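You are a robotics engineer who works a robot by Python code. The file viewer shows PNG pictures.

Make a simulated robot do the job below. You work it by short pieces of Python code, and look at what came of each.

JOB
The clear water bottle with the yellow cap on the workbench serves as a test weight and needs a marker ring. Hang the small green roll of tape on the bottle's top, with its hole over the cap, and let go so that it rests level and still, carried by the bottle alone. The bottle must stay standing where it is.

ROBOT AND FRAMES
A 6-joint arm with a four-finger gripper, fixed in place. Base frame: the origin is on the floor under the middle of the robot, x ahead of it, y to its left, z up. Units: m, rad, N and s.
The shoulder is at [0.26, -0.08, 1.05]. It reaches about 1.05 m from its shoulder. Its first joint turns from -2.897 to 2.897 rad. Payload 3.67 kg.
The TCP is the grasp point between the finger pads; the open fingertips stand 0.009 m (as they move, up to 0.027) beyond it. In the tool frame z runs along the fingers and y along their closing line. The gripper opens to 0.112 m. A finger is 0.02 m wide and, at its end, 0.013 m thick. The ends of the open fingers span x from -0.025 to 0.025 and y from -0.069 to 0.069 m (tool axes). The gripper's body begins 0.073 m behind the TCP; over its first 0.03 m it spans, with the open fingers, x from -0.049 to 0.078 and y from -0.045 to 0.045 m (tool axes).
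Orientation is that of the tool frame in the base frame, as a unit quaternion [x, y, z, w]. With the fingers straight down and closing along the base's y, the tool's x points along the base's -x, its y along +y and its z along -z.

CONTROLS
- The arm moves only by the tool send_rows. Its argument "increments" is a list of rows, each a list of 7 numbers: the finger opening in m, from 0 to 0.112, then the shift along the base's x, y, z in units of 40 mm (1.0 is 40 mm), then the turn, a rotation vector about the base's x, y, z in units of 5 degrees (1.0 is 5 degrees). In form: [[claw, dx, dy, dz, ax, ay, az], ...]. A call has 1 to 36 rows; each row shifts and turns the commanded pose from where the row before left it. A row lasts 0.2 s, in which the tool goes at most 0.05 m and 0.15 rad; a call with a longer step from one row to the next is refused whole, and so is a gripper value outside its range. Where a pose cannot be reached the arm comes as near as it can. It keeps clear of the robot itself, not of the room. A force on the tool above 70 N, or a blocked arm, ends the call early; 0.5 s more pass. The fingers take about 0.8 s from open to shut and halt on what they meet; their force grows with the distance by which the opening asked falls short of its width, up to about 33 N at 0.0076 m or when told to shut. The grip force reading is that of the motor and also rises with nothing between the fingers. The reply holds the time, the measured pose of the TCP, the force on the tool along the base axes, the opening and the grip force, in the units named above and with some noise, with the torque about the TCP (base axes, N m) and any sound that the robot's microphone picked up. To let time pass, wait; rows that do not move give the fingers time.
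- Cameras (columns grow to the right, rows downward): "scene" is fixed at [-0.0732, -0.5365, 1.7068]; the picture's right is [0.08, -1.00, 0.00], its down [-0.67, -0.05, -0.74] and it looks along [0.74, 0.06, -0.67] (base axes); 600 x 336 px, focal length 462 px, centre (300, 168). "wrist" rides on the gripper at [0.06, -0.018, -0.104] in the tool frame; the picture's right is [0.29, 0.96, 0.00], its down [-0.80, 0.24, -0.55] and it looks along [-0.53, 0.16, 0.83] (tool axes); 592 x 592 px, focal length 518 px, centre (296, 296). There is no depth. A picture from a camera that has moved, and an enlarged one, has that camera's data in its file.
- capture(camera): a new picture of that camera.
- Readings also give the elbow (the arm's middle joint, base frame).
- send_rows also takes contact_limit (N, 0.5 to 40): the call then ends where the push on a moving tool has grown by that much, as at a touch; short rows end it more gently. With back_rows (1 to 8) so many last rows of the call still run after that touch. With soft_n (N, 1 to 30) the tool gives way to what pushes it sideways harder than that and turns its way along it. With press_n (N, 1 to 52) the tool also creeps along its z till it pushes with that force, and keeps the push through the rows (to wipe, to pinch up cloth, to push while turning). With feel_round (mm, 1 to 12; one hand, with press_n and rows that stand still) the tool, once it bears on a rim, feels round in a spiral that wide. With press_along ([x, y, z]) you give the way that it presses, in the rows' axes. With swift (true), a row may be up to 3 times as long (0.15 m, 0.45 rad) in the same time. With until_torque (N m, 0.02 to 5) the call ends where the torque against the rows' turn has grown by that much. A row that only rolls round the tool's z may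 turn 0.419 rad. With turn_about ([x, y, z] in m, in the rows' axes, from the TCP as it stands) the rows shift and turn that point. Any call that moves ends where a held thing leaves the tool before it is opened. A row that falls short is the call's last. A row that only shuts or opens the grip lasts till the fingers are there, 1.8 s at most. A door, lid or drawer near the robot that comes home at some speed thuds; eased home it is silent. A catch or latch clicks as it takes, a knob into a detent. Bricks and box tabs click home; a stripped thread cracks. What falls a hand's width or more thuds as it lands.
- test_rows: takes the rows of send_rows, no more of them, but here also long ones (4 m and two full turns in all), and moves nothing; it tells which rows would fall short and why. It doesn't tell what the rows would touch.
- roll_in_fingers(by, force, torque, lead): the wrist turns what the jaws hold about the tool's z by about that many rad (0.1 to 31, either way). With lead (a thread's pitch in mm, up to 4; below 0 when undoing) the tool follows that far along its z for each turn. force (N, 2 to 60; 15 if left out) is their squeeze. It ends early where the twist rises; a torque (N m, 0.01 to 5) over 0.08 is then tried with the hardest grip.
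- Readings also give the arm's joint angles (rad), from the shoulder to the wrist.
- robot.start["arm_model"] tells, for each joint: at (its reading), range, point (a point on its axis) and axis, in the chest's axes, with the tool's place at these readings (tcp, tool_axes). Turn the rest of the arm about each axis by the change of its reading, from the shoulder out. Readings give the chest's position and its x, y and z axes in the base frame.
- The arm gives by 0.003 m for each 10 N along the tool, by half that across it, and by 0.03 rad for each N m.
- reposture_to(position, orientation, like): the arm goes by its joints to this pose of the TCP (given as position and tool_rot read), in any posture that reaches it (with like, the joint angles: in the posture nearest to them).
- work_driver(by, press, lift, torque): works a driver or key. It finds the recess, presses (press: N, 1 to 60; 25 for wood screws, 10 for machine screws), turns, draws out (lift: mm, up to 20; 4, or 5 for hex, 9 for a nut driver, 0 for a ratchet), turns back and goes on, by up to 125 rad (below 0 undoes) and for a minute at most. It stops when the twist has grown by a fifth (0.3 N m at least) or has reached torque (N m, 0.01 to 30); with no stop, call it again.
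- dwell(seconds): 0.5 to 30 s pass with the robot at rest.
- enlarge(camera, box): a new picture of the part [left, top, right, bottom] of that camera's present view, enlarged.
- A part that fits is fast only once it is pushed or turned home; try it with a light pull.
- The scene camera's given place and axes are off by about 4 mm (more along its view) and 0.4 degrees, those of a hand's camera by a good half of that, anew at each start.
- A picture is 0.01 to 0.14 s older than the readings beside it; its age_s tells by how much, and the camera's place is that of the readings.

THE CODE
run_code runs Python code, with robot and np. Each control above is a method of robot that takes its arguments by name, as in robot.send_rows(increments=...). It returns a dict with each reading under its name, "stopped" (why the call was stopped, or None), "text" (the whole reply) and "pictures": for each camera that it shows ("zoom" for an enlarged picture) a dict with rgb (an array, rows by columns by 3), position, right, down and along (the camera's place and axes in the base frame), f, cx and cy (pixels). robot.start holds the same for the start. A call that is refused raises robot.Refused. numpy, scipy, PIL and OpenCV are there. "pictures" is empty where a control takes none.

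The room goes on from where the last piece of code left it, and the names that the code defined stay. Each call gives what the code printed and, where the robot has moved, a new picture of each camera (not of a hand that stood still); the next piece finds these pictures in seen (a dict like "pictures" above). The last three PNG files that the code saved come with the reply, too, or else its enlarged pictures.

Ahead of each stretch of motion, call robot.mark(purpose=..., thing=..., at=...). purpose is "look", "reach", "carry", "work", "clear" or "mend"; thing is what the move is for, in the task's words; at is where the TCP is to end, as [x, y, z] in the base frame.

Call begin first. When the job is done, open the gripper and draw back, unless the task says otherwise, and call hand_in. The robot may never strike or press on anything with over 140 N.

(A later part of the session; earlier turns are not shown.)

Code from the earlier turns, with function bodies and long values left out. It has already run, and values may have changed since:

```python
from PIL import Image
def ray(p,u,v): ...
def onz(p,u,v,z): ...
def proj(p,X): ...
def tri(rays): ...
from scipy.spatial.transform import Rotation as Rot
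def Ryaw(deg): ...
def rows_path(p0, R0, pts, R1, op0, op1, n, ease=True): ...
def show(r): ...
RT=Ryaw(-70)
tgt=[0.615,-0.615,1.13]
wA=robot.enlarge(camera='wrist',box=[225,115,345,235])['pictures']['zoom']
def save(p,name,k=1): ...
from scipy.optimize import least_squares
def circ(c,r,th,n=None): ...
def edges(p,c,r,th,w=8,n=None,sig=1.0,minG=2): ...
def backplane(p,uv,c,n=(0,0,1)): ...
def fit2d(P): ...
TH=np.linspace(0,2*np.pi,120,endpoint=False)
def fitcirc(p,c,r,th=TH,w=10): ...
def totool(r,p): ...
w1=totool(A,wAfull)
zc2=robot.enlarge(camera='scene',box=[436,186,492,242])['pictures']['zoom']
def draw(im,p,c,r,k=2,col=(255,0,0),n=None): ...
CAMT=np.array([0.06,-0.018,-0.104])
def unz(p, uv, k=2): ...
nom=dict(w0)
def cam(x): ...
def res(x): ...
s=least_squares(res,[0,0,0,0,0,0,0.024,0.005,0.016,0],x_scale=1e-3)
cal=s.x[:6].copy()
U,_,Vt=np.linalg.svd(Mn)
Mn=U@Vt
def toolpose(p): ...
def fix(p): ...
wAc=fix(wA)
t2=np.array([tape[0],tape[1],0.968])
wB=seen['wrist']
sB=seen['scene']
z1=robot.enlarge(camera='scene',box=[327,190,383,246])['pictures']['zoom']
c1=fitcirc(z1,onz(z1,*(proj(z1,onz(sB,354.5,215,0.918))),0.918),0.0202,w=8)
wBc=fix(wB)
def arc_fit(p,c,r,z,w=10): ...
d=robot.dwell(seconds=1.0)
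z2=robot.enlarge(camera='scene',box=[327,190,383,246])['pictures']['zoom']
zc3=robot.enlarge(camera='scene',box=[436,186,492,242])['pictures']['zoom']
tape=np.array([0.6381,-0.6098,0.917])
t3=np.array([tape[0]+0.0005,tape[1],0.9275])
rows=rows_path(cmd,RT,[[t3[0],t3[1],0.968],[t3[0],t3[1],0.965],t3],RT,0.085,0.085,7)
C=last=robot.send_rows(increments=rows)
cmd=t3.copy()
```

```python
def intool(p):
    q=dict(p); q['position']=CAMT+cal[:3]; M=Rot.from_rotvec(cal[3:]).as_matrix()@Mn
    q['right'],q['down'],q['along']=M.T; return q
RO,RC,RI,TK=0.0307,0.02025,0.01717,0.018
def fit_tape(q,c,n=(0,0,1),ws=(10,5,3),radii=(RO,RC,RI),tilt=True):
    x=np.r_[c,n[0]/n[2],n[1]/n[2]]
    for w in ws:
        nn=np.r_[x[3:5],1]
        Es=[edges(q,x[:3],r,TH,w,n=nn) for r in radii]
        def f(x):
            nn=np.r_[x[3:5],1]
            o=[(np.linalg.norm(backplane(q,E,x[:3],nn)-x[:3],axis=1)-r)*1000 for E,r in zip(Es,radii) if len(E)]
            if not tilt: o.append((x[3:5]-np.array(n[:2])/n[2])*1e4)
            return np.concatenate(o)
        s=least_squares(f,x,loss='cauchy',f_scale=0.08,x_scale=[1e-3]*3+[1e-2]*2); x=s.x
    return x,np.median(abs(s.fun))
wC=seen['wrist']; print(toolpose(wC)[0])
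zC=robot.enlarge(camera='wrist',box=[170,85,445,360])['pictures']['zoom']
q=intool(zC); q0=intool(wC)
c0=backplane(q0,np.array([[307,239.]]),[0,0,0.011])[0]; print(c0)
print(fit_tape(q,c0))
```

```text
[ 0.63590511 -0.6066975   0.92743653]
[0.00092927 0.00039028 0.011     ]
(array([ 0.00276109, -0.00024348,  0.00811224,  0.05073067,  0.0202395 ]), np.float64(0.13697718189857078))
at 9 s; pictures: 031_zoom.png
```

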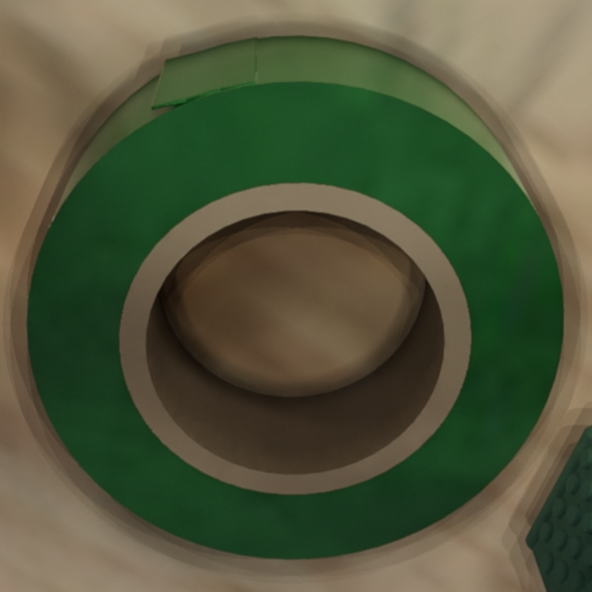

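```python
x,e=fit_tape(q0,c0,ws=(7,5,3),tilt=False);print(x,e)
x,e=fit_tape(q,x[:3],ws=(10,6,3));print(x,e)
xC=x.copy()
t,R=toolpose(wC); print(t+R.apply(x[:3]), R.apply(np.r_[x[3:5],1]))
for r in (RO,RC,RI):
    print(fitcirc(q,x[:3],r,w=5)[:3])
```

```text
[-1.95307991e-03  1.32401312e-03  1.16488753e-02  7.93199558e-08
 -2.75689701e-08] 0.052655777808123874
[-0.00190972  0.00130749  0.01154139  0.00175607  0.00085173] 0.0006105655366937107
[ 0.63773184 -0.60802356  0.91588383] [-0.00477537  0.00350342 -0.99998437]
(array([-0.00188554,  0.00130772,  0.01154139]), np.float64(0.03070296999279968), np.float64(0.0036633116391373427))
(array([-0.00190566,  0.00131173,  0.01154139]), np.float64(0.020220042989228013), np.float64(0.003350804778718547))
(array([-0.00191324,  0.00130991,  0.01154139]), np.float64(0.017167413672620837), np.float64(0.004122371317421755))
at 9 s; pictures: none, as the robot has not moved
```

```python
d=np.array([0.0019,-0.0013,-0.0015]); cmd=cmd+d
robot.mark(purpose='reach',thing='small green roll of tape',at=[float(v) for v in cmd])
rows=[[0.066]+list(d/0.04)+[0,0,0],[0.054,0,0,0,0,0,0],[0.054,0,0,0,0,0,0]]
D=last=robot.send_rows(increments=rows);show(last)
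```

```text
time: 10.4
position: [0.6381, -0.6097, 0.9269]
tool_rot: [0.572, 0.82, 0.001, -0.002]
wrist_force: [0.6, -0.7, 0.1]
mean force: [0.37, 0.18, 0.13]
torque: [0.02, -0.04, 0.0]
opening: 0.06
gripper_force: 20.0
joint angles: [0.845, 0.726, 0.0, 1.433, 0.0, 0.986, 0.375]
elbow: [0.4678, -0.3144, 1.3427]
joints allow a turn about the tool's z of: [2.618, -3.316]
chest position: [0.2612, -0.0011, 1.0496]
chest axes: [[1.0, 0.0, -0.0015], [0.0, 1.0, 0.0018], [0.0015, -0.0018, 1.0]]
at 10 s; pictures: scene, wrist
```

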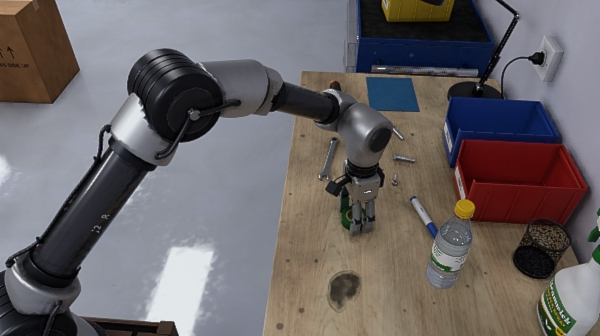

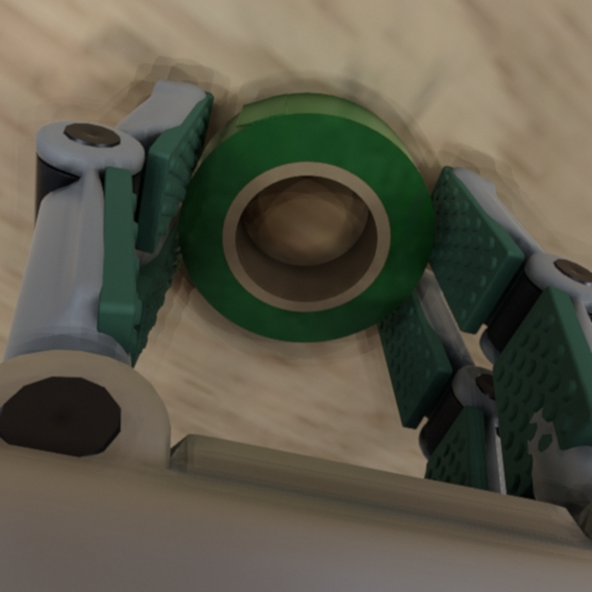

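```python
q0=intool(seen['wrist'])
x,e=fit_tape(q0,[0,0,0.010],ws=(7,5,3),tilt=False);print(x,e)
xD=x
cap=np.array([0.4995,-0.784,1.115])
# where the cap lies in the tool frame when seen through the hole
hb=np.array([x[0],x[1],x[2]+0.009]); o=q0['position']; zc_=x[2]+0.018+0.03
ct=o+(hb-o)*(zc_+0.003-o[2])/(hb[2]-o[2]); ct[2]=zc_; print(ct)
t4=cap-RT.apply(ct); print(t4)
rows=rows_path(cmd,RT,[[cmd[0],cmd[1],1.12],[0.59,-0.66,1.215],t4],RT,0.054,0.054,13)
P=cmd+np.cumsum(np.array(rows)[:,1:4]*0.04,0)
print(np.round(np.c_[P,np.linalg.norm(P[:,:2]-cap[:2],axis=1),np.linalg.norm(np.array(rows)[:,1:4],axis=1)],3))
print(robot.test_rows(increments=rows)['text'])
```

```text
[5.23718669e-04 3.31444387e-04 9.30912145e-03 2.80564053e-08
 7.83539035e-08] 0.0505624287101096
[-0.0189673   0.00714451  0.05730912]
[ 0.48629915 -0.76862014  1.17230912]
[[ 0.64  -0.611  0.938  0.223  0.291]
 [ 0.64  -0.612  0.964  0.222  0.656]
 [ 0.638 -0.614  1.     0.219  0.91 ]
 [ 0.634 -0.618  1.036  0.214  0.91 ]
 [ 0.627 -0.624  1.071  0.204  0.91 ]
 [ 0.617 -0.634  1.105  0.191  0.91 ]
 [ 0.604 -0.648  1.136  0.171  0.909]
 [ 0.585 -0.667  1.16   0.145  0.907]
 [ 0.562 -0.69   1.176  0.113  0.907]
 [ 0.537 -0.716  1.182  0.078  0.908]
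 [ 0.512 -0.742  1.18   0.044  0.909]
 [ 0.494 -0.76   1.175  0.024  0.655]
 [ 0.486 -0.769  1.172  0.02   0.291]]
every row is in reach
at 10 s; pictures: scene, wrist
```

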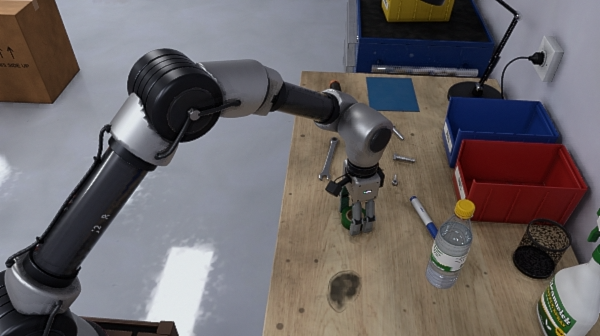

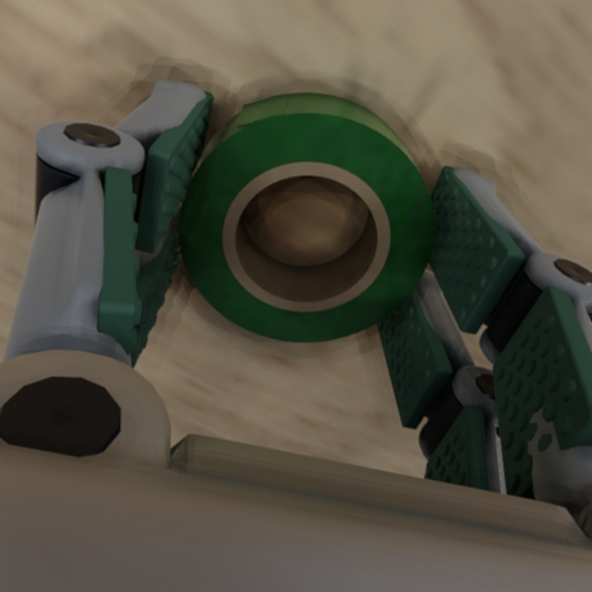

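```python
robot.mark(purpose='carry',thing='small green roll of tape',at=[float(v) for v in t4])
E_=last=robot.send_rows(increments=rows);show(last);cmd=t4.copy()
zE=robot.enlarge(camera='wrist',box=[170,85,445,360])['pictures']['zoom']
zE2=robot.enlarge(camera='wrist',box=[230,150,380,300])['pictures']['zoom']
sE=robot.enlarge(camera='scene',box=[420,165,510,235])['pictures']['zoom']
```

```text
time: 13.6
position: [0.4837, -0.7685, 1.1721]
tool_rot: [0.573, 0.82, 0.0, -0.002]
wrist_force: [0.4, 0.4, -0.1]
torque: [-0.02, 0.01, 0.02]
opening: 0.06
gripper_force: 19.3
joint angles: [1.159, 0.995, 0.0, 0.23, -0.002, 1.918, 0.059]
elbow: [0.4101, -0.4278, 1.2482]
joints allow a turn about the tool's z of: [2.793, -2.967]
chest position: [0.261, -0.0037, 1.0485]
chest axes: [[1.0, -0.0002, -0.0013], [0.0002, 1.0, 0.0023], [0.0013, -0.0023, 1.0]]
at 14 s; pictures: scene, wrist, 037_zoom.png, 038_zoom.png, 039_zoom.png
```

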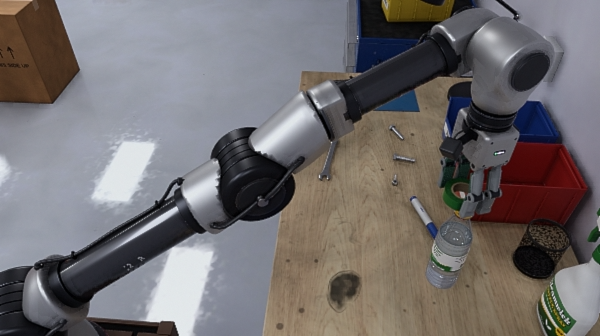

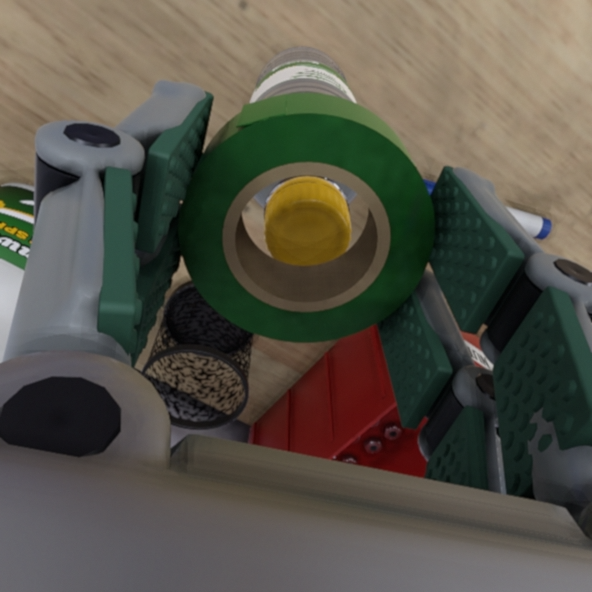

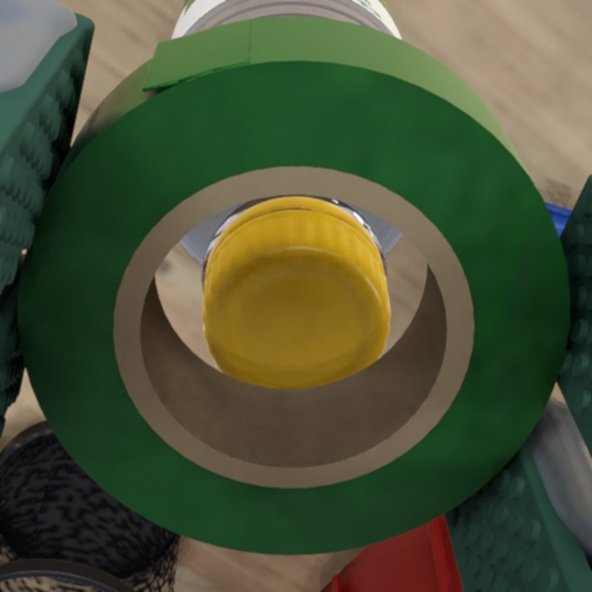

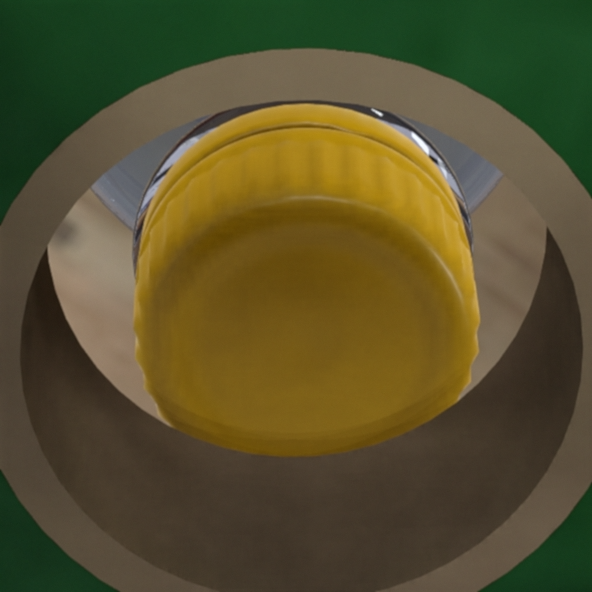

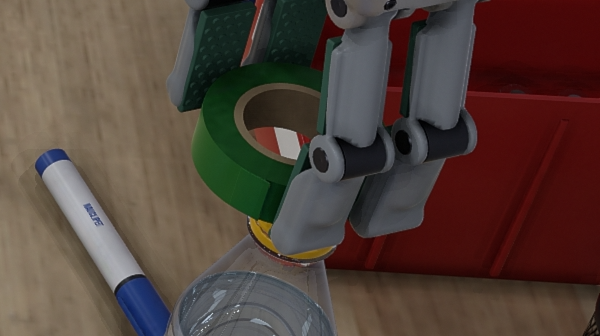

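```python
def tobase(p,x):
    t,R=toolpose(p); return t+R.apply(x[:3]), -R.apply(np.r_[x[3:5],1])
xE,e=fit_tape(intool(zE),xD[:3],ws=(8,5,3),radii=(RC,RI,RO));print(xE,e)
cE,nE=tobase(zE,xE); print('tape top',cE,nE, 'tcp',toolpose(zE)[0])
# tape in the scene picture
def fit_scene_tape(p,c,th,ws=(14,6,3)):
    c=np.array(c,float); al=(c-p['position']); al/=np.linalg.norm(al); e1=np.cross(al,[0,0,1]); e1/=np.linalg.norm(e1); e2=np.cross(al,e1)
    for w in ws:
        Es=[edges(p,c,r,th,w) for r in (RC,RI)]
        f=lambda x:np.concatenate([(np.linalg.norm(backplane(p,E,c+x[0]*e1+x[1]*e2)-(c+x[0]*e1+x[1]*e2),axis=1)-r)*1000 for E,r in zip(Es,(RC,RI))])
        s=least_squares(f,[0,0],loss='cauchy',f_scale=0.1,x_scale=1e-3); c=c+s.x[0]*e1+s.x[1]*e2
    return c,np.median(abs(s.fun))
print(proj(sE,cE))
im=np.array(Image.fromarray(sE['rgb']).resize((1800,1008),Image.BICUBIC))
for r in (RO,RC,RI): draw(im,sE,cE,r,3)
save(im[100:850,450:1300],'o.png')
save(zE2,'w.png',2)
im=np.array(Image.fromarray(((zc2['rgb'].astype(float)+zc3['rgb'])/2).astype(np.uint8)[60:230,220:390]).resize((1020,1020),Image.BICUBIC)); save(im,'c.png')
```

```text
[0.00052833 0.00031426 0.00921642 0.00111934 0.00150746] 0.029573961224509462
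tape top [ 0.48493617 -0.76607335  1.16495205] [ 0.00376036 -0.00465716  0.99998385] tcp [ 0.48486727 -0.76670605  1.174167  ]
[296.85198169 124.39046575]
at 14 s; pictures: o.png, w.png, c.png
```

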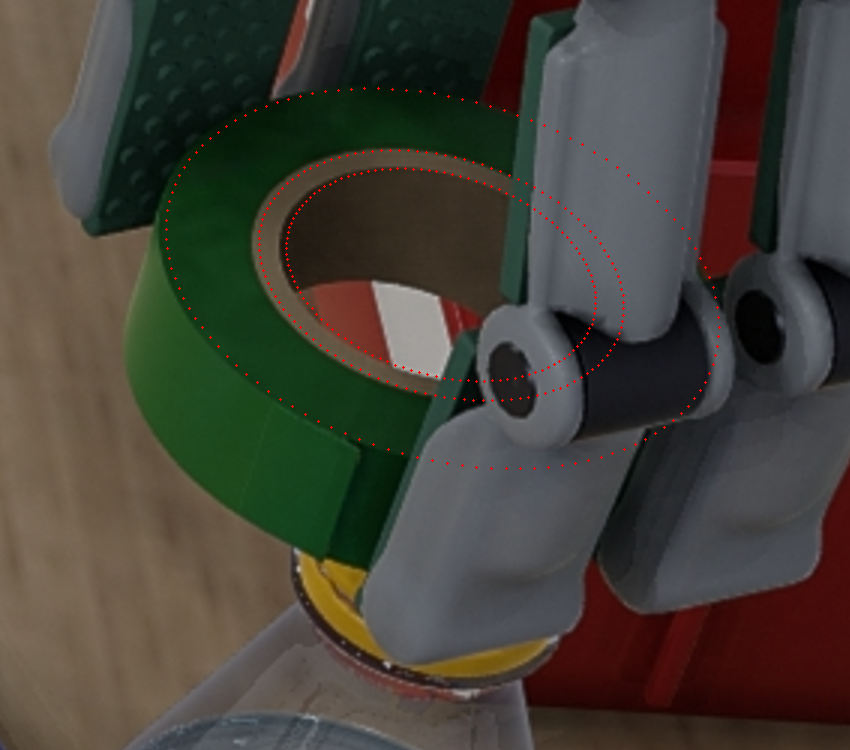

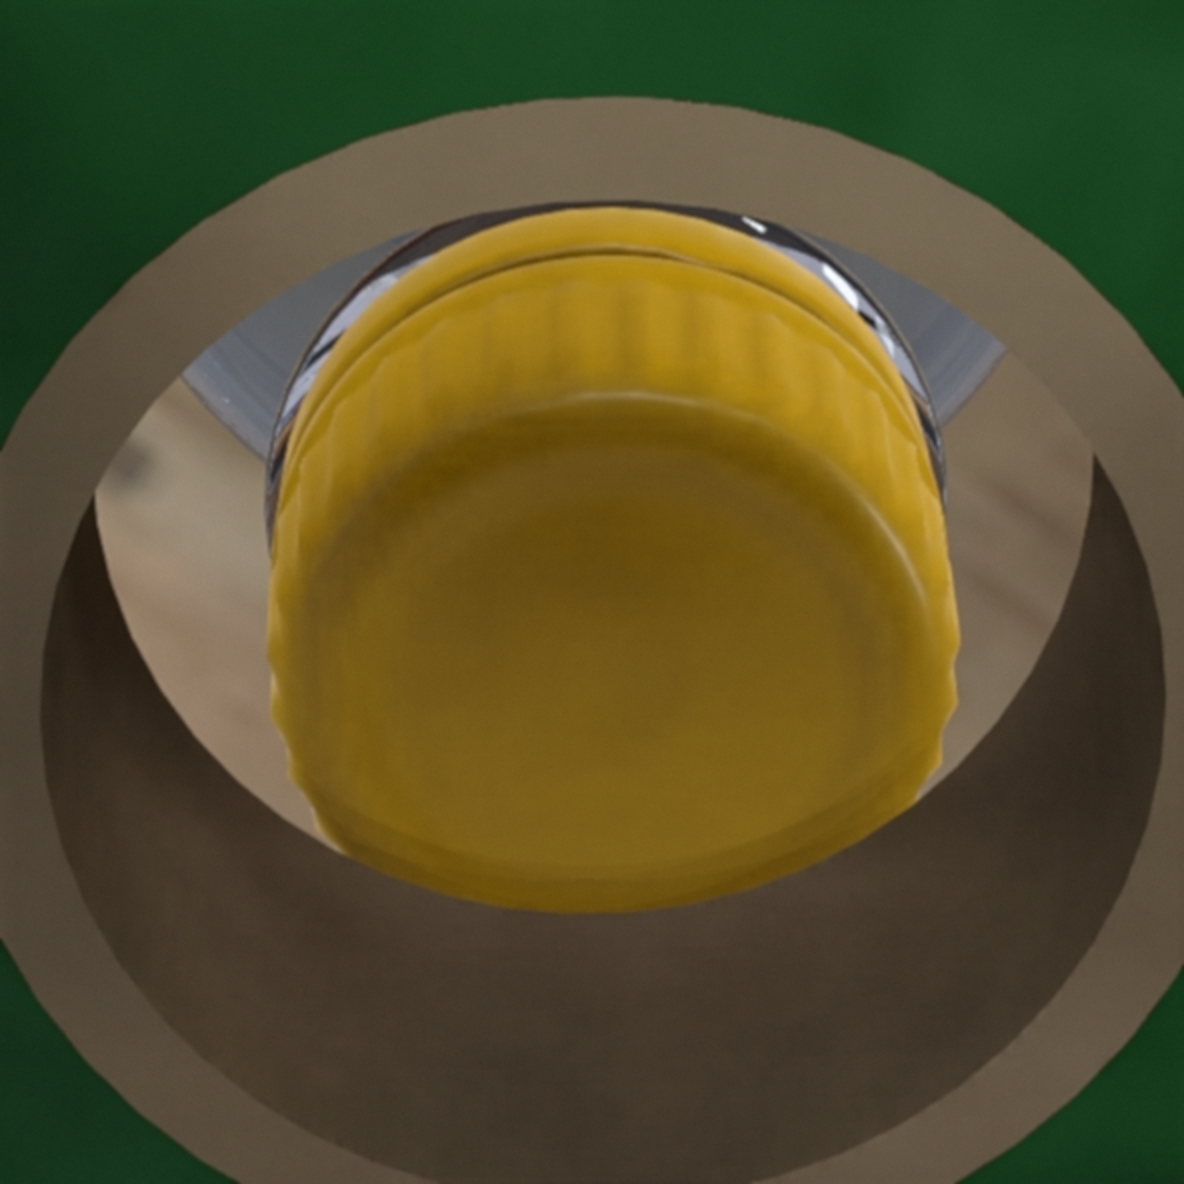

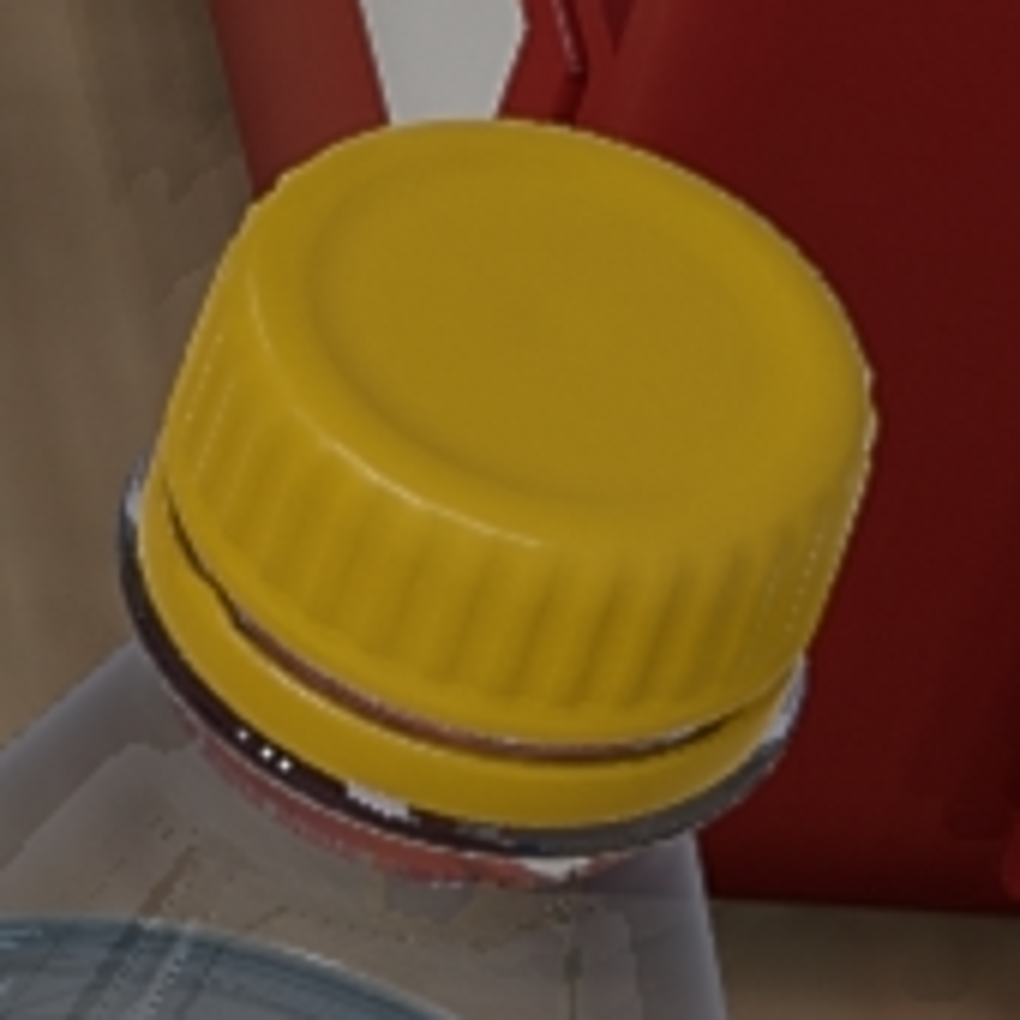

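```python
thv=np.radians(np.linspace(-10,150,70))
cS,e=fit_scene_tape(sE,cE,thv,ws=(5,3)); print(cS-cE,e)
shift=cE-cS
def sfix(p): q=dict(p); q['position']=p['position']+shift; return q
W=fix(zE2); S=sfix(zc3)
wp={'band':[(300,410),(335,350),(400,280),(470,240),(540,215),(610,207),(680,215),(750,240),(820,285),(870,335),(905,385)],
'cap':[(300,440),(340,378),(400,325),(470,283),(540,260),(610,253),(680,259),(750,281),(820,325),(880,382),(915,435)],
'fl':[(266,520),(268,470),(285,395),(320,325),(370,270),(420,235),(800,240),(860,288),(905,345),(935,410),(946,475)]}
sp={'band':[(140,530),(150,580),(190,650),(260,720),(340,775),(440,815),(540,828),(640,818),(720,780),(770,730)],
'cap':[(170,500),(200,560),(260,625),(340,680),(440,725),(540,744),(640,738),(720,715),(775,680)],
'fl':[(122,500),(120,560),(140,630),(190,705),(270,775),(360,822),(460,850),(560,857),(660,845),(740,800),(790,745),(806,690)]}
wp={k:np.array(v)/2 for k,v in wp.items()}; sp={k:np.array(v)/6+[220,60] for k,v in sp.items()}
def joint(keys):
    def f(x):
        o=[]
        for i,k in enumerate(keys):
            c=np.r_[x[:2],x[2+2*i]]
            for p,U in ((W,wp[k]),(S,sp[k])): o.append((np.linalg.norm(backplane(p,U,c)-c,axis=1)-x[3+2*i])*1000)
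        return np.concatenate(o)
    s=least_squares(f,[0.5,-0.783]+[1.1,0.015]*len(keys),loss='soft_l1',f_scale=0.1,x_scale=1e-3); return s.x,np.std(s.fun)
for ks in (['band'],['cap'],['fl'],['cap','band','fl']):
    x,e=joint(ks); print(ks,np.round(x,5),round(e,3))
J=x
# cap top from both views
print('top',tri([ray(W,305,332),ray(S,220+538/6,60+328/6)]))
im=np.array(Image.fromarray(zE2['rgb']).resize((1184,1184),Image.BICUBIC))
for i in range(3): draw(im,W,np.r_[J[:2],J[2+2*i]],J[3+2*i])
save(im,'w.png')
```

```text
[ 2.63979524e-04  8.12571177e-04 -7.23600976e-05] 0.06055894542545369
['band'] [ 0.50064 -0.7846   1.09658  0.01559] 0.167
['cap'] [ 0.50049 -0.7844   1.10273  0.01564] 0.076
['fl'] [ 0.50078 -0.78472  1.09507  0.01646] 0.089
['cap', 'band', 'fl'] [ 0.50065 -0.78459  1.10264  0.01576  1.09657  0.01559  1.09521  0.01642] 0.129
top (array([ 0.49888877, -0.78271227,  1.11693317]), [np.float64(0.00022840625352518496), np.float64(0.0002284062535247504)])
at 14 s; pictures: w.png
```

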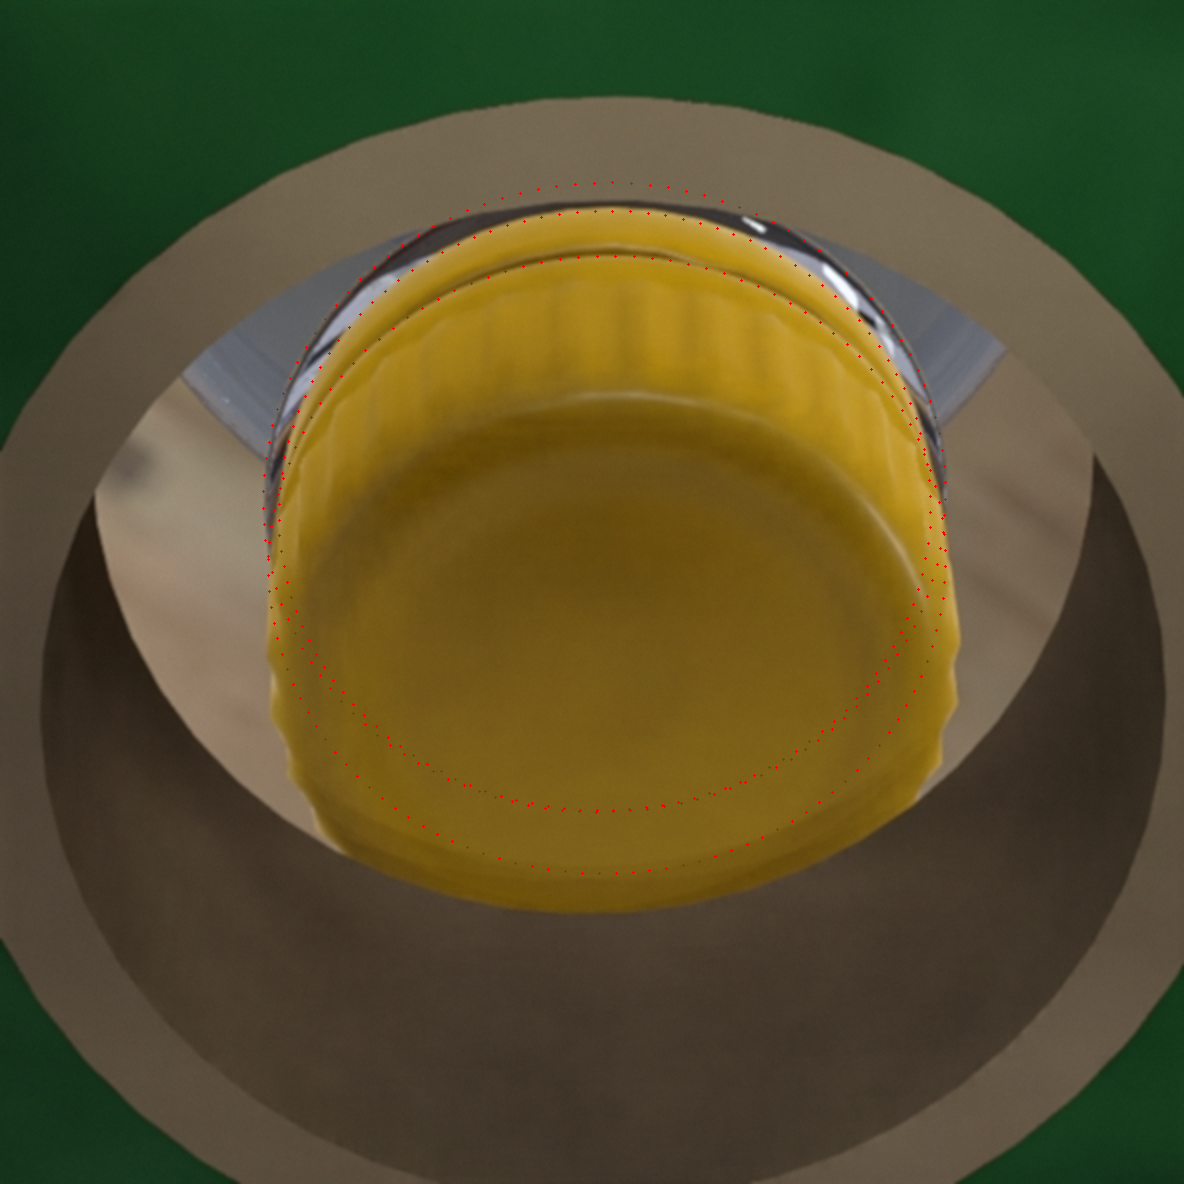

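```python
for i,k in enumerate(['cap','band','fl']):
    z=J[2+2*i]
    xs,_=fit2d(backplane(S,sp[k],[0,0,z]))
    print(k,'scene',np.round(xs,5))
    for dz in (-0.003,0,0.003,0.006):
        xw,_=fit2d(backplane(W,wp[k],[0,0,z+dz])); print('   wrist',round(z+dz,4),np.round(xw,5))
# tangent-plane method: vertical planes tangent to the cap's knurl
def az(p,uv):
    o,d=ray(p,*uv); return np.arctan2(d[1],d[0])
def plane(p,Ls,Rs):
    a=np.array([az(p,u) for u in Ls]); b=np.array([az(p,u) for u in Rs]); print(np.degrees(a).round(3),np.degrees(b).round(3))
    return a,b
wl=np.array([(267,650),(269,600),(270,710)])/2; wr=np.array([(960,640),(954,585),(957,700)])/2
sl=np.array([(168,410),(200,315),(225,255)])/6+[220,60]; sr=np.array([(820,615),(850,520),(868,460)])/6+[220,60]
a,b=plane(W,wl,wr); a2,b2=plane(S,sl,sr)
def mid(a,b):
    if a.mean()>b.mean(): a,b=b,a
    return (a.min()+b.max())/2,(b.max()-a.min())/2
(m1,h1),(m2,h2)=mid(a,b),mid(a2,b2)
X,_=tri([(np.r_[W['position'][:2],0],np.array([np.cos(m1),np.sin(m1),0])),(np.r_[S['position'][:2],0],np.array([np.cos(m2),np.sin(m2),0]))])
d1=np.linalg.norm(X[:2]-W['position'][:2]); d2=np.linalg.norm(X[:2]-S['position'][:2])
print(X,d1*np.sin(h1),d2*np.sin(h2))
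rr=d2*np.sin(h2); print('by size',W['position'][:2]+rr/np.sin(h1)*np.array([np.cos(m1),np.sin(m1)]))
zb3=robot.enlarge(camera='wrist',box=[240,25,360,145])['pictures']['zoom']
```

```text
cap scene [ 0.50086 -0.78453  0.01583]
   wrist 1.0996 [ 0.50135 -0.78543  0.01582]
   wrist 1.1026 [ 0.50044 -0.78433  0.01555]
   wrist 1.1056 [ 0.49954 -0.78323  0.01528]
   wrist 1.1086 [ 0.49863 -0.78214  0.01501]
band scene [ 0.50015 -0.78473  0.01519]
   wrist 1.0936 [ 0.50138 -0.78542  0.01566]
   wrist 1.0966 [ 0.50051 -0.78436  0.01541]
   wrist 1.0996 [ 0.49964 -0.7833   0.01515]
   wrist 1.1026 [ 0.49876 -0.78224  0.0149 ]
fl scene [ 0.50059 -0.78472  0.01642]
   wrist 1.0922 [ 0.50152 -0.78557  0.01664]
   wrist 1.0952 [ 0.50065 -0.78451  0.01637]
   wrist 1.0982 [ 0.49978 -0.78346  0.0161 ]
   wrist 1.1012 [ 0.49891 -0.7824   0.01583]
[-61.13  -61.248 -60.835] [-39.712 -39.557 -40.149]
[-21.856 -21.858 -21.878] [-24.743 -24.721 -24.704]
[ 0.50078849 -0.7846193   0.        ] 0.015602351031142974 0.015753146538981917
by size [ 0.50129931 -0.78523683]
at 14 s; pictures: 041_zoom.png
```

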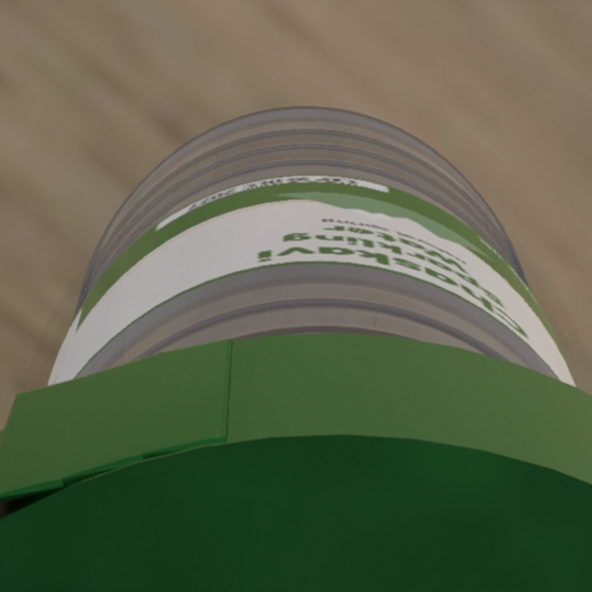

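```python
d=np.array([0.5008-cE[0],-0.7847-cE[1],-0.026]); t5=cmd+d; print(d)
rows=rows_path(cmd,RT,[[t5[0],t5[1],cmd[2]-0.008],t5],RT,0.054,0.054,5)
robot.mark(purpose='carry',thing='small green roll of tape',at=[float(v) for v in t5])
F=last=robot.send_rows(increments=rows);show(last);cmd=t5.copy()
zF=robot.enlarge(camera='wrist',box=[170,85,445,360])['pictures']['zoom']
zF2=robot.enlarge(camera='wrist',box=[230,150,380,300])['pictures']['zoom']
sF=robot.enlarge(camera='scene',box=[436,180,492,236])['pictures']['zoom']
xF,e=fit_tape(intool(zF),xE[:3],ws=(8,5,3));print(xF,e)
cF,nF=tobase(zF,xF); print(cF,nF,cF-cE)
```

```text
[ 0.01586383 -0.01862665 -0.026     ]
time: 14.4
position: [0.4866, -0.7692, 1.1707]
tool_rot: [0.572, 0.82, 0.0, -0.001]
wrist_force: [-0.3, 0.2, 0.4]
torque: [-0.01, 0.01, -0.02]
opening: 0.06
gripper_force: 19.8
joint angles: [1.159, 1.009, 0.0, 0.206, -0.002, 1.925, 0.059]
elbow: [0.4119, -0.4301, 1.2429]
out of reach, approached as far as the arm can: row 2 (row 2: the arm is stretched; short by 0.01 m and 0.0 rad)
joints allow a turn about the tool's z of: [2.793, -2.967]
chest position: [0.261, -0.0037, 1.0485]
chest axes: [[1.0, 0.0, -0.0014], [0.0, 1.0, 0.0024], [0.0014, -0.0024, 1.0]]
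[0.00053352 0.00031309 0.00921714 0.00051916 0.00163   ] 0.029657081488231735
[ 0.48779908 -0.76799625  1.16273744] [ 0.00111436 -0.00211783  0.9999986 ] [ 0.00286291 -0.00192289 -0.00221461]
at 14 s; pictures: scene, wrist, 043_zoom.png, 044_zoom.png, 045_zoom.png
```

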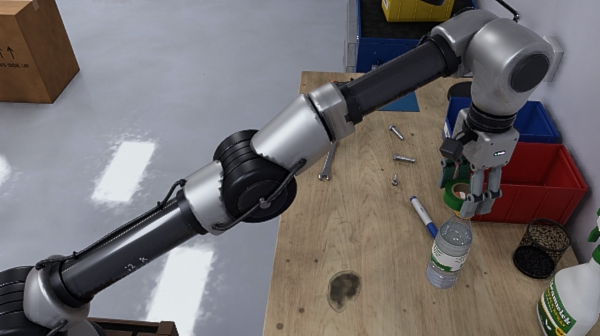

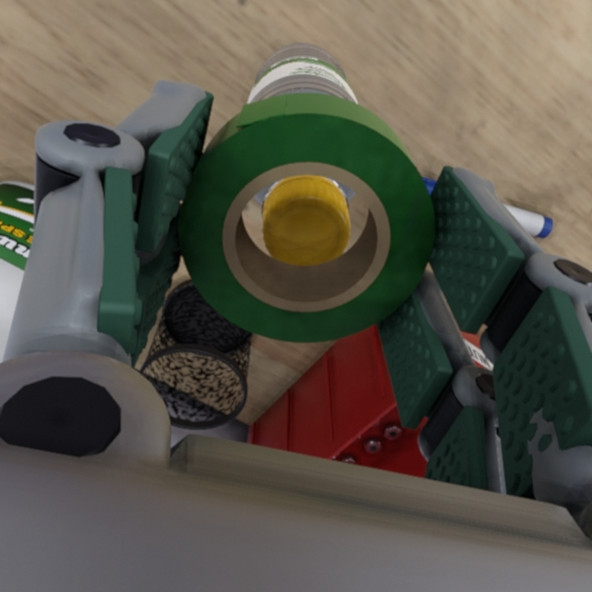

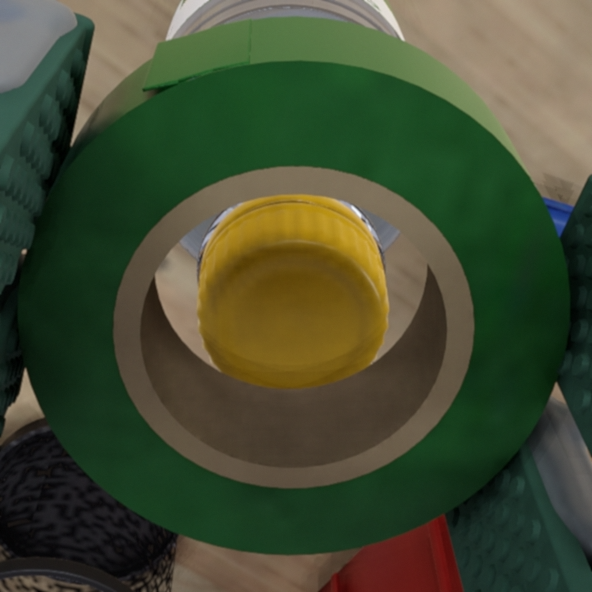

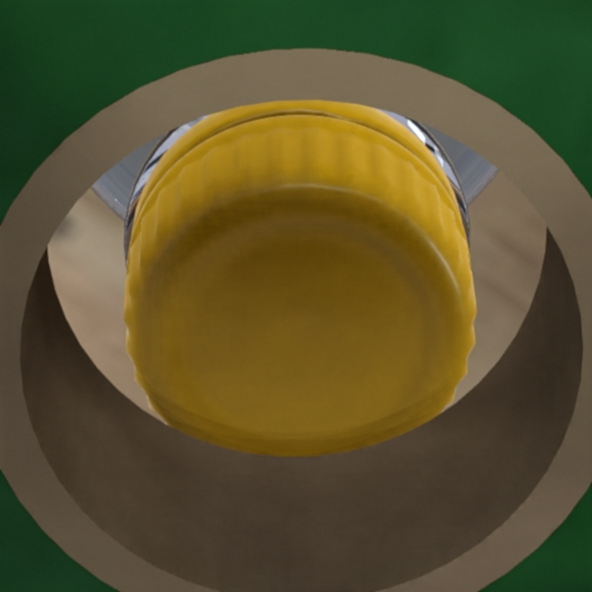

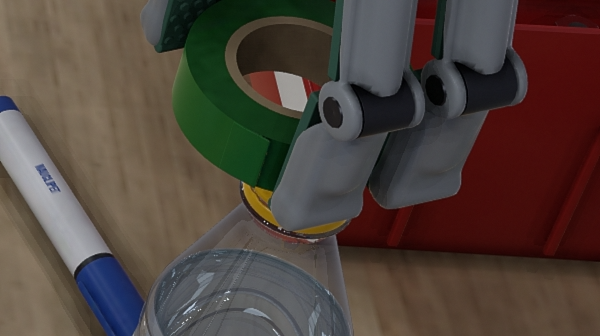

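```python
print(np.round(np.cumsum(np.array(rows)[:,1:4],0)*0.04,4))
print('zero:',robot.test_rows(increments=[[0.054,0,0,0,0,0,0]])['text'])
rad=np.array([0.2407,-0.7016,0]); rad/=np.linalg.norm(rad)
for dd in (-0.003,0.001,0.003,0.006,0.02):
    print(dd,robot.test_rows(increments=[[0.054]+list(rad*dd/0.04)+[0,0,0]])['text'])
# cap relative to tape in this picture, from the known radii
def fit_cap(p,c0,keys=('cap',),th=None,ws=(8,4)):
    c=np.array(c0,float)
    for w in ws:
        E=edges(p,c,0.0156,th,w,minG=1)
        s=least_squares(lambda x:(np.linalg.norm(backplane(p,E,x)-x,axis=1)-0.01557)*1000,c,loss='cauchy',f_scale=0.1,x_scale=1e-3); c=s.x
    return c,np.median(abs(s.fun))
save(zF2,'w.png',2)
```

```text
[[ 0.0024 -0.0029 -0.0013]
 [ 0.0077 -0.009  -0.0053]
 [ 0.0136 -0.0159 -0.0137]
 [ 0.0157 -0.0184 -0.022 ]
 [ 0.0159 -0.0186 -0.026 ]]
zero: every row is in reach
-0.003 every row is in reach
0.001 every row is in reach
0.003 would fall short: row 1 (row 1: the arm is stretched; short by 0.003 m and 0.0 rad; no clear posture reaches the last pose from here; it does with the tool turned by [-0.244, -0.087, 0.0] rad about the base axes)
0.006 would fall short: row 1 (row 1: the arm is stretched; short by 0.006 m and 0.0 rad; no clear posture reaches the last pose from here; it does with the tool turned by [-0.244, -0.087, 0.0] rad about the base axes)
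0.02 would fall short: row 1 (row 1: the arm is stretched; short by 0.02 m and 0.0 rad; no clear posture reaches the last pose from here; it does with the tool turned by [-0.227, -0.471, 0.0] rad about the base axes)
at 14 s; pictures: scene, wrist, w.png
```

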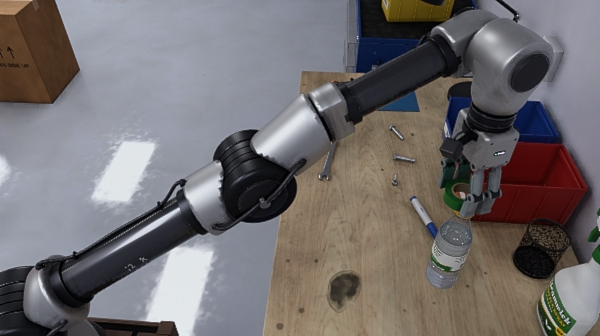

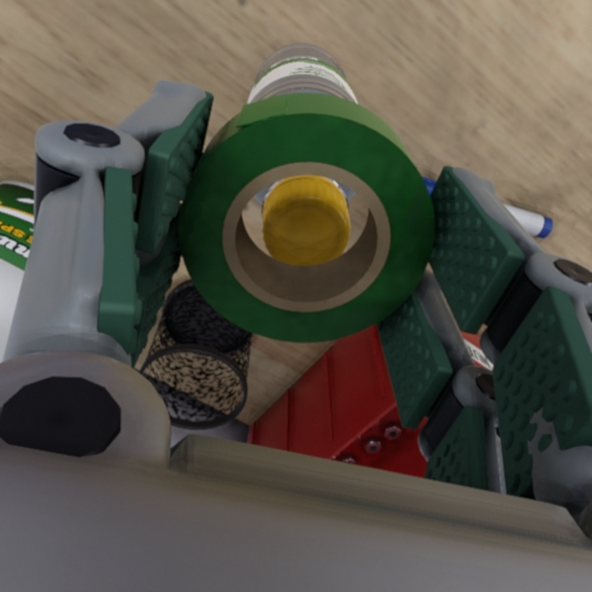

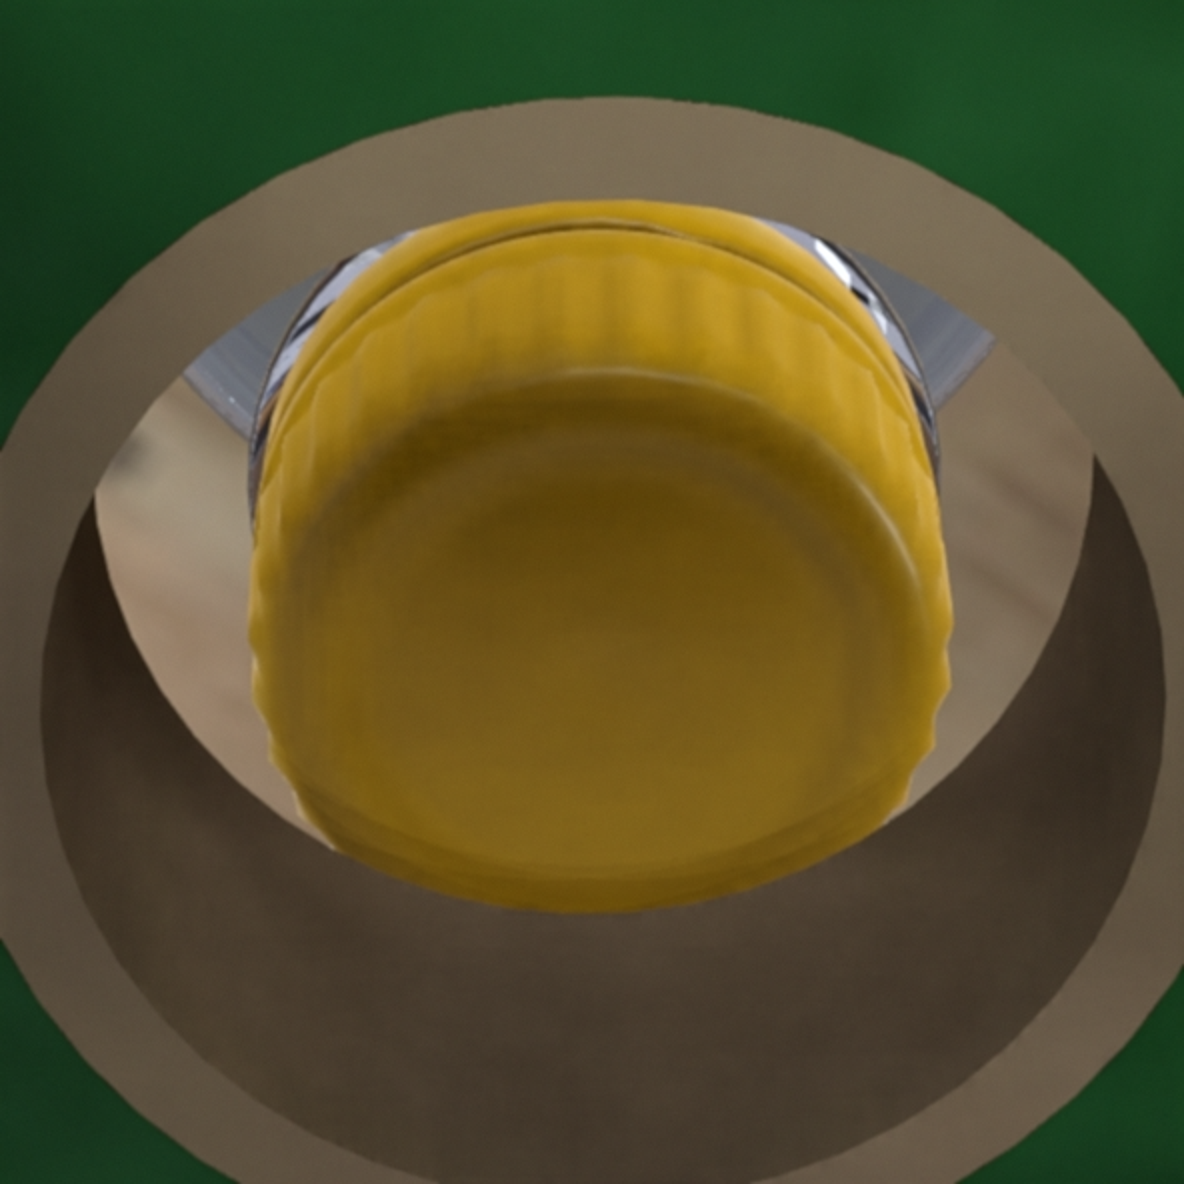

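```python
step1=np.array(rows[0][1:4])*0.04
cmd=t4+step1
BT=np.array([xF[0],xF[1],xF[2]+TK])   # tape's bottom centre in the tool frame
bot=cE+step1-np.array([0,0,TK]); print(bot)
ax=np.array([rad[1],-rad[0],0])
def Rlean(deg): return Rot.from_rotvec(ax*np.radians(deg))*RT
def seq_rows(states,op=0.054):
    # states: (bottom centre, lean in degrees); first is the present one
    out=[]
    for (b0,a0),(b1,a1) in zip(states[:-1],states[1:]):
        d=(np.array(b1)-Rlean(a1).apply(BT))-(np.array(b0)-Rlean(a0).apply(BT))
        out.append([op]+list(d/0.04)+list(ax*(a1-a0)/5))
    return out
axis=np.array([0.5008,-0.7847])
st=[(bot,0.)]
for fx,fz,fa in [(0.12,0.08,0.2),(0.42,0.28,0.55),(0.75,0.55,0.85),(0.95,0.83,1.0),(1,1,1)]:
    st.append((np.r_[bot[:2]+(axis-bot[:2])*fx,bot[2]+(1.1205-bot[2])*fz],3.0*fa))
rows=seq_rows(st); print(np.round(rows,3))
def lean_at(z): return float(np.interp(z,[1.090,1.098,1.1205],[0,0.6,3.0]))
st2=[st[-1]]+[(np.r_[axis,z],lean_at(z)) for z in np.arange(1.1175,1.075,-0.003)]
print(robot.test_rows(increments=rows+seq_rows(st2))['text'])
for z in (1.1205,1.11,1.098,1.09):
    for m in (0.003,0.005):
        rr=seq_rows([st[0],st[-1],(np.r_[axis,z],lean_at(z)),(np.r_[axis+rad[:2]*m,z],lean_at(z))])
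        print(z,m,robot.test_rows(increments=rr)['text'][:90])
```

```text
[ 0.48737462 -0.76893648  1.14560698]
[[ 0.054  0.038 -0.041 -0.05  -0.114 -0.039  0.   ]
 [ 0.054  0.097 -0.106 -0.126 -0.199 -0.068  0.   ]
 [ 0.054  0.107 -0.12  -0.17  -0.17  -0.058  0.   ]
 [ 0.054  0.065 -0.074 -0.176 -0.085 -0.029  0.   ]
 [ 0.054  0.017 -0.02  -0.107 -0.    -0.     0.   ]]
every row is in reach
1.1205 0.003 every row is in reach
1.1205 0.005 every row is in reach
1.11 0.003 every row is in reach
1.11 0.005 every row is in reach
1.098 0.003 every row is in reach
1.098 0.005 every row is in reach
1.09 0.003 every row is in reach
1.09 0.005 every row is in reach
at 14 s; pictures: scene, wrist
```

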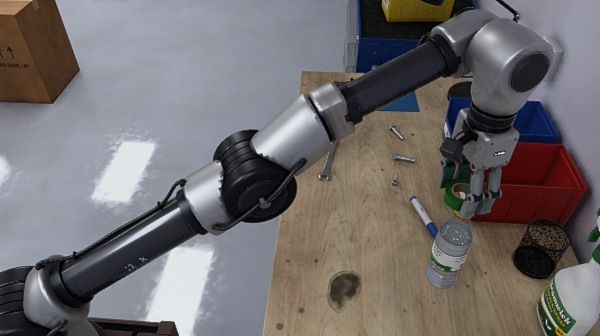

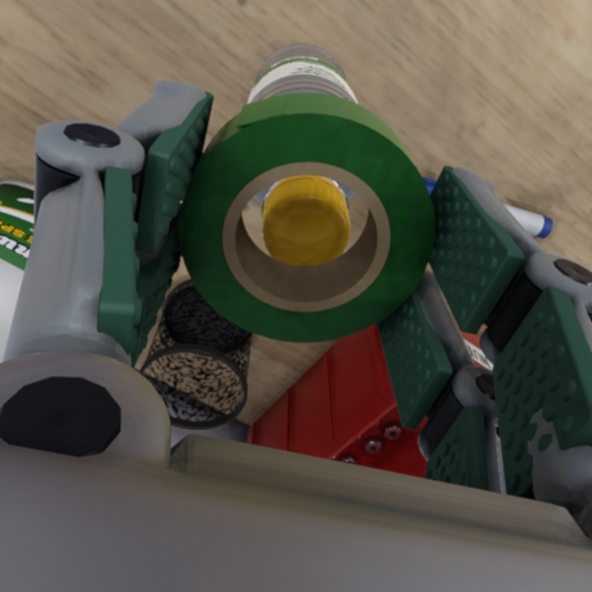

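```python
state=st[-1]
def tcp_of(s): return [float(v) for v in (np.array(s[0])-Rlean(s[1]).apply(BT))]
robot.mark(purpose='carry',thing='small green roll of tape',at=tcp_of(state))
G=last=robot.send_rows(increments=rows);show(last);print(tcp_of(state))
zG=robot.enlarge(camera='wrist',box=[170,85,445,360])['pictures']['zoom']
zG2=robot.enlarge(camera='wrist',box=[230,150,380,300])['pictures']['zoom']
sG=robot.enlarge(camera='scene',box=[436,180,492,236])['pictures']['zoom']
xG,e=fit_tape(intool(zG),xE[:3],ws=(8,5,3));print(xG,e)
cG,nG=tobase(zG,xG); print(cG,nG,'bottom',cG-nG*TK)
```

```text
time: 15.7
position: [0.4999, -0.7823, 1.1454]
tool_rot: [0.573, 0.819, -0.015, 0.021]
wrist_force: [-0.1, 0.1, -0.6]
torque: [-0.06, 0.0, 0.03]
opening: 0.06
gripper_force: 20.2
joint angles: [1.148, 0.922, 0.0, 0.459, -0.005, 1.707, 0.07]
elbow: [0.409, -0.4096, 1.2741]
joints allow a turn about the tool's z of: [2.793, -2.967]
chest position: [0.261, -0.0037, 1.0485]
chest axes: [[1.0, 0.0, -0.0014], [0.0, 1.0, 0.0024], [0.0014, -0.0024, 1.0]]
[0.5002257849951753, -0.7839603853746553, 1.1477080569171123]
[0.00050541 0.00031958 0.00920459 0.00147059 0.00046706] 0.027058837630388605
[ 0.50030006 -0.78217518  1.13672806] [-0.01600186  0.04831193  0.9987053 ] bottom [ 0.50058809 -0.78304479  1.11875136]
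at 16 s; pictures: scene, wrist, 065_zoom.png, 066_zoom.png, 067_zoom.png
```

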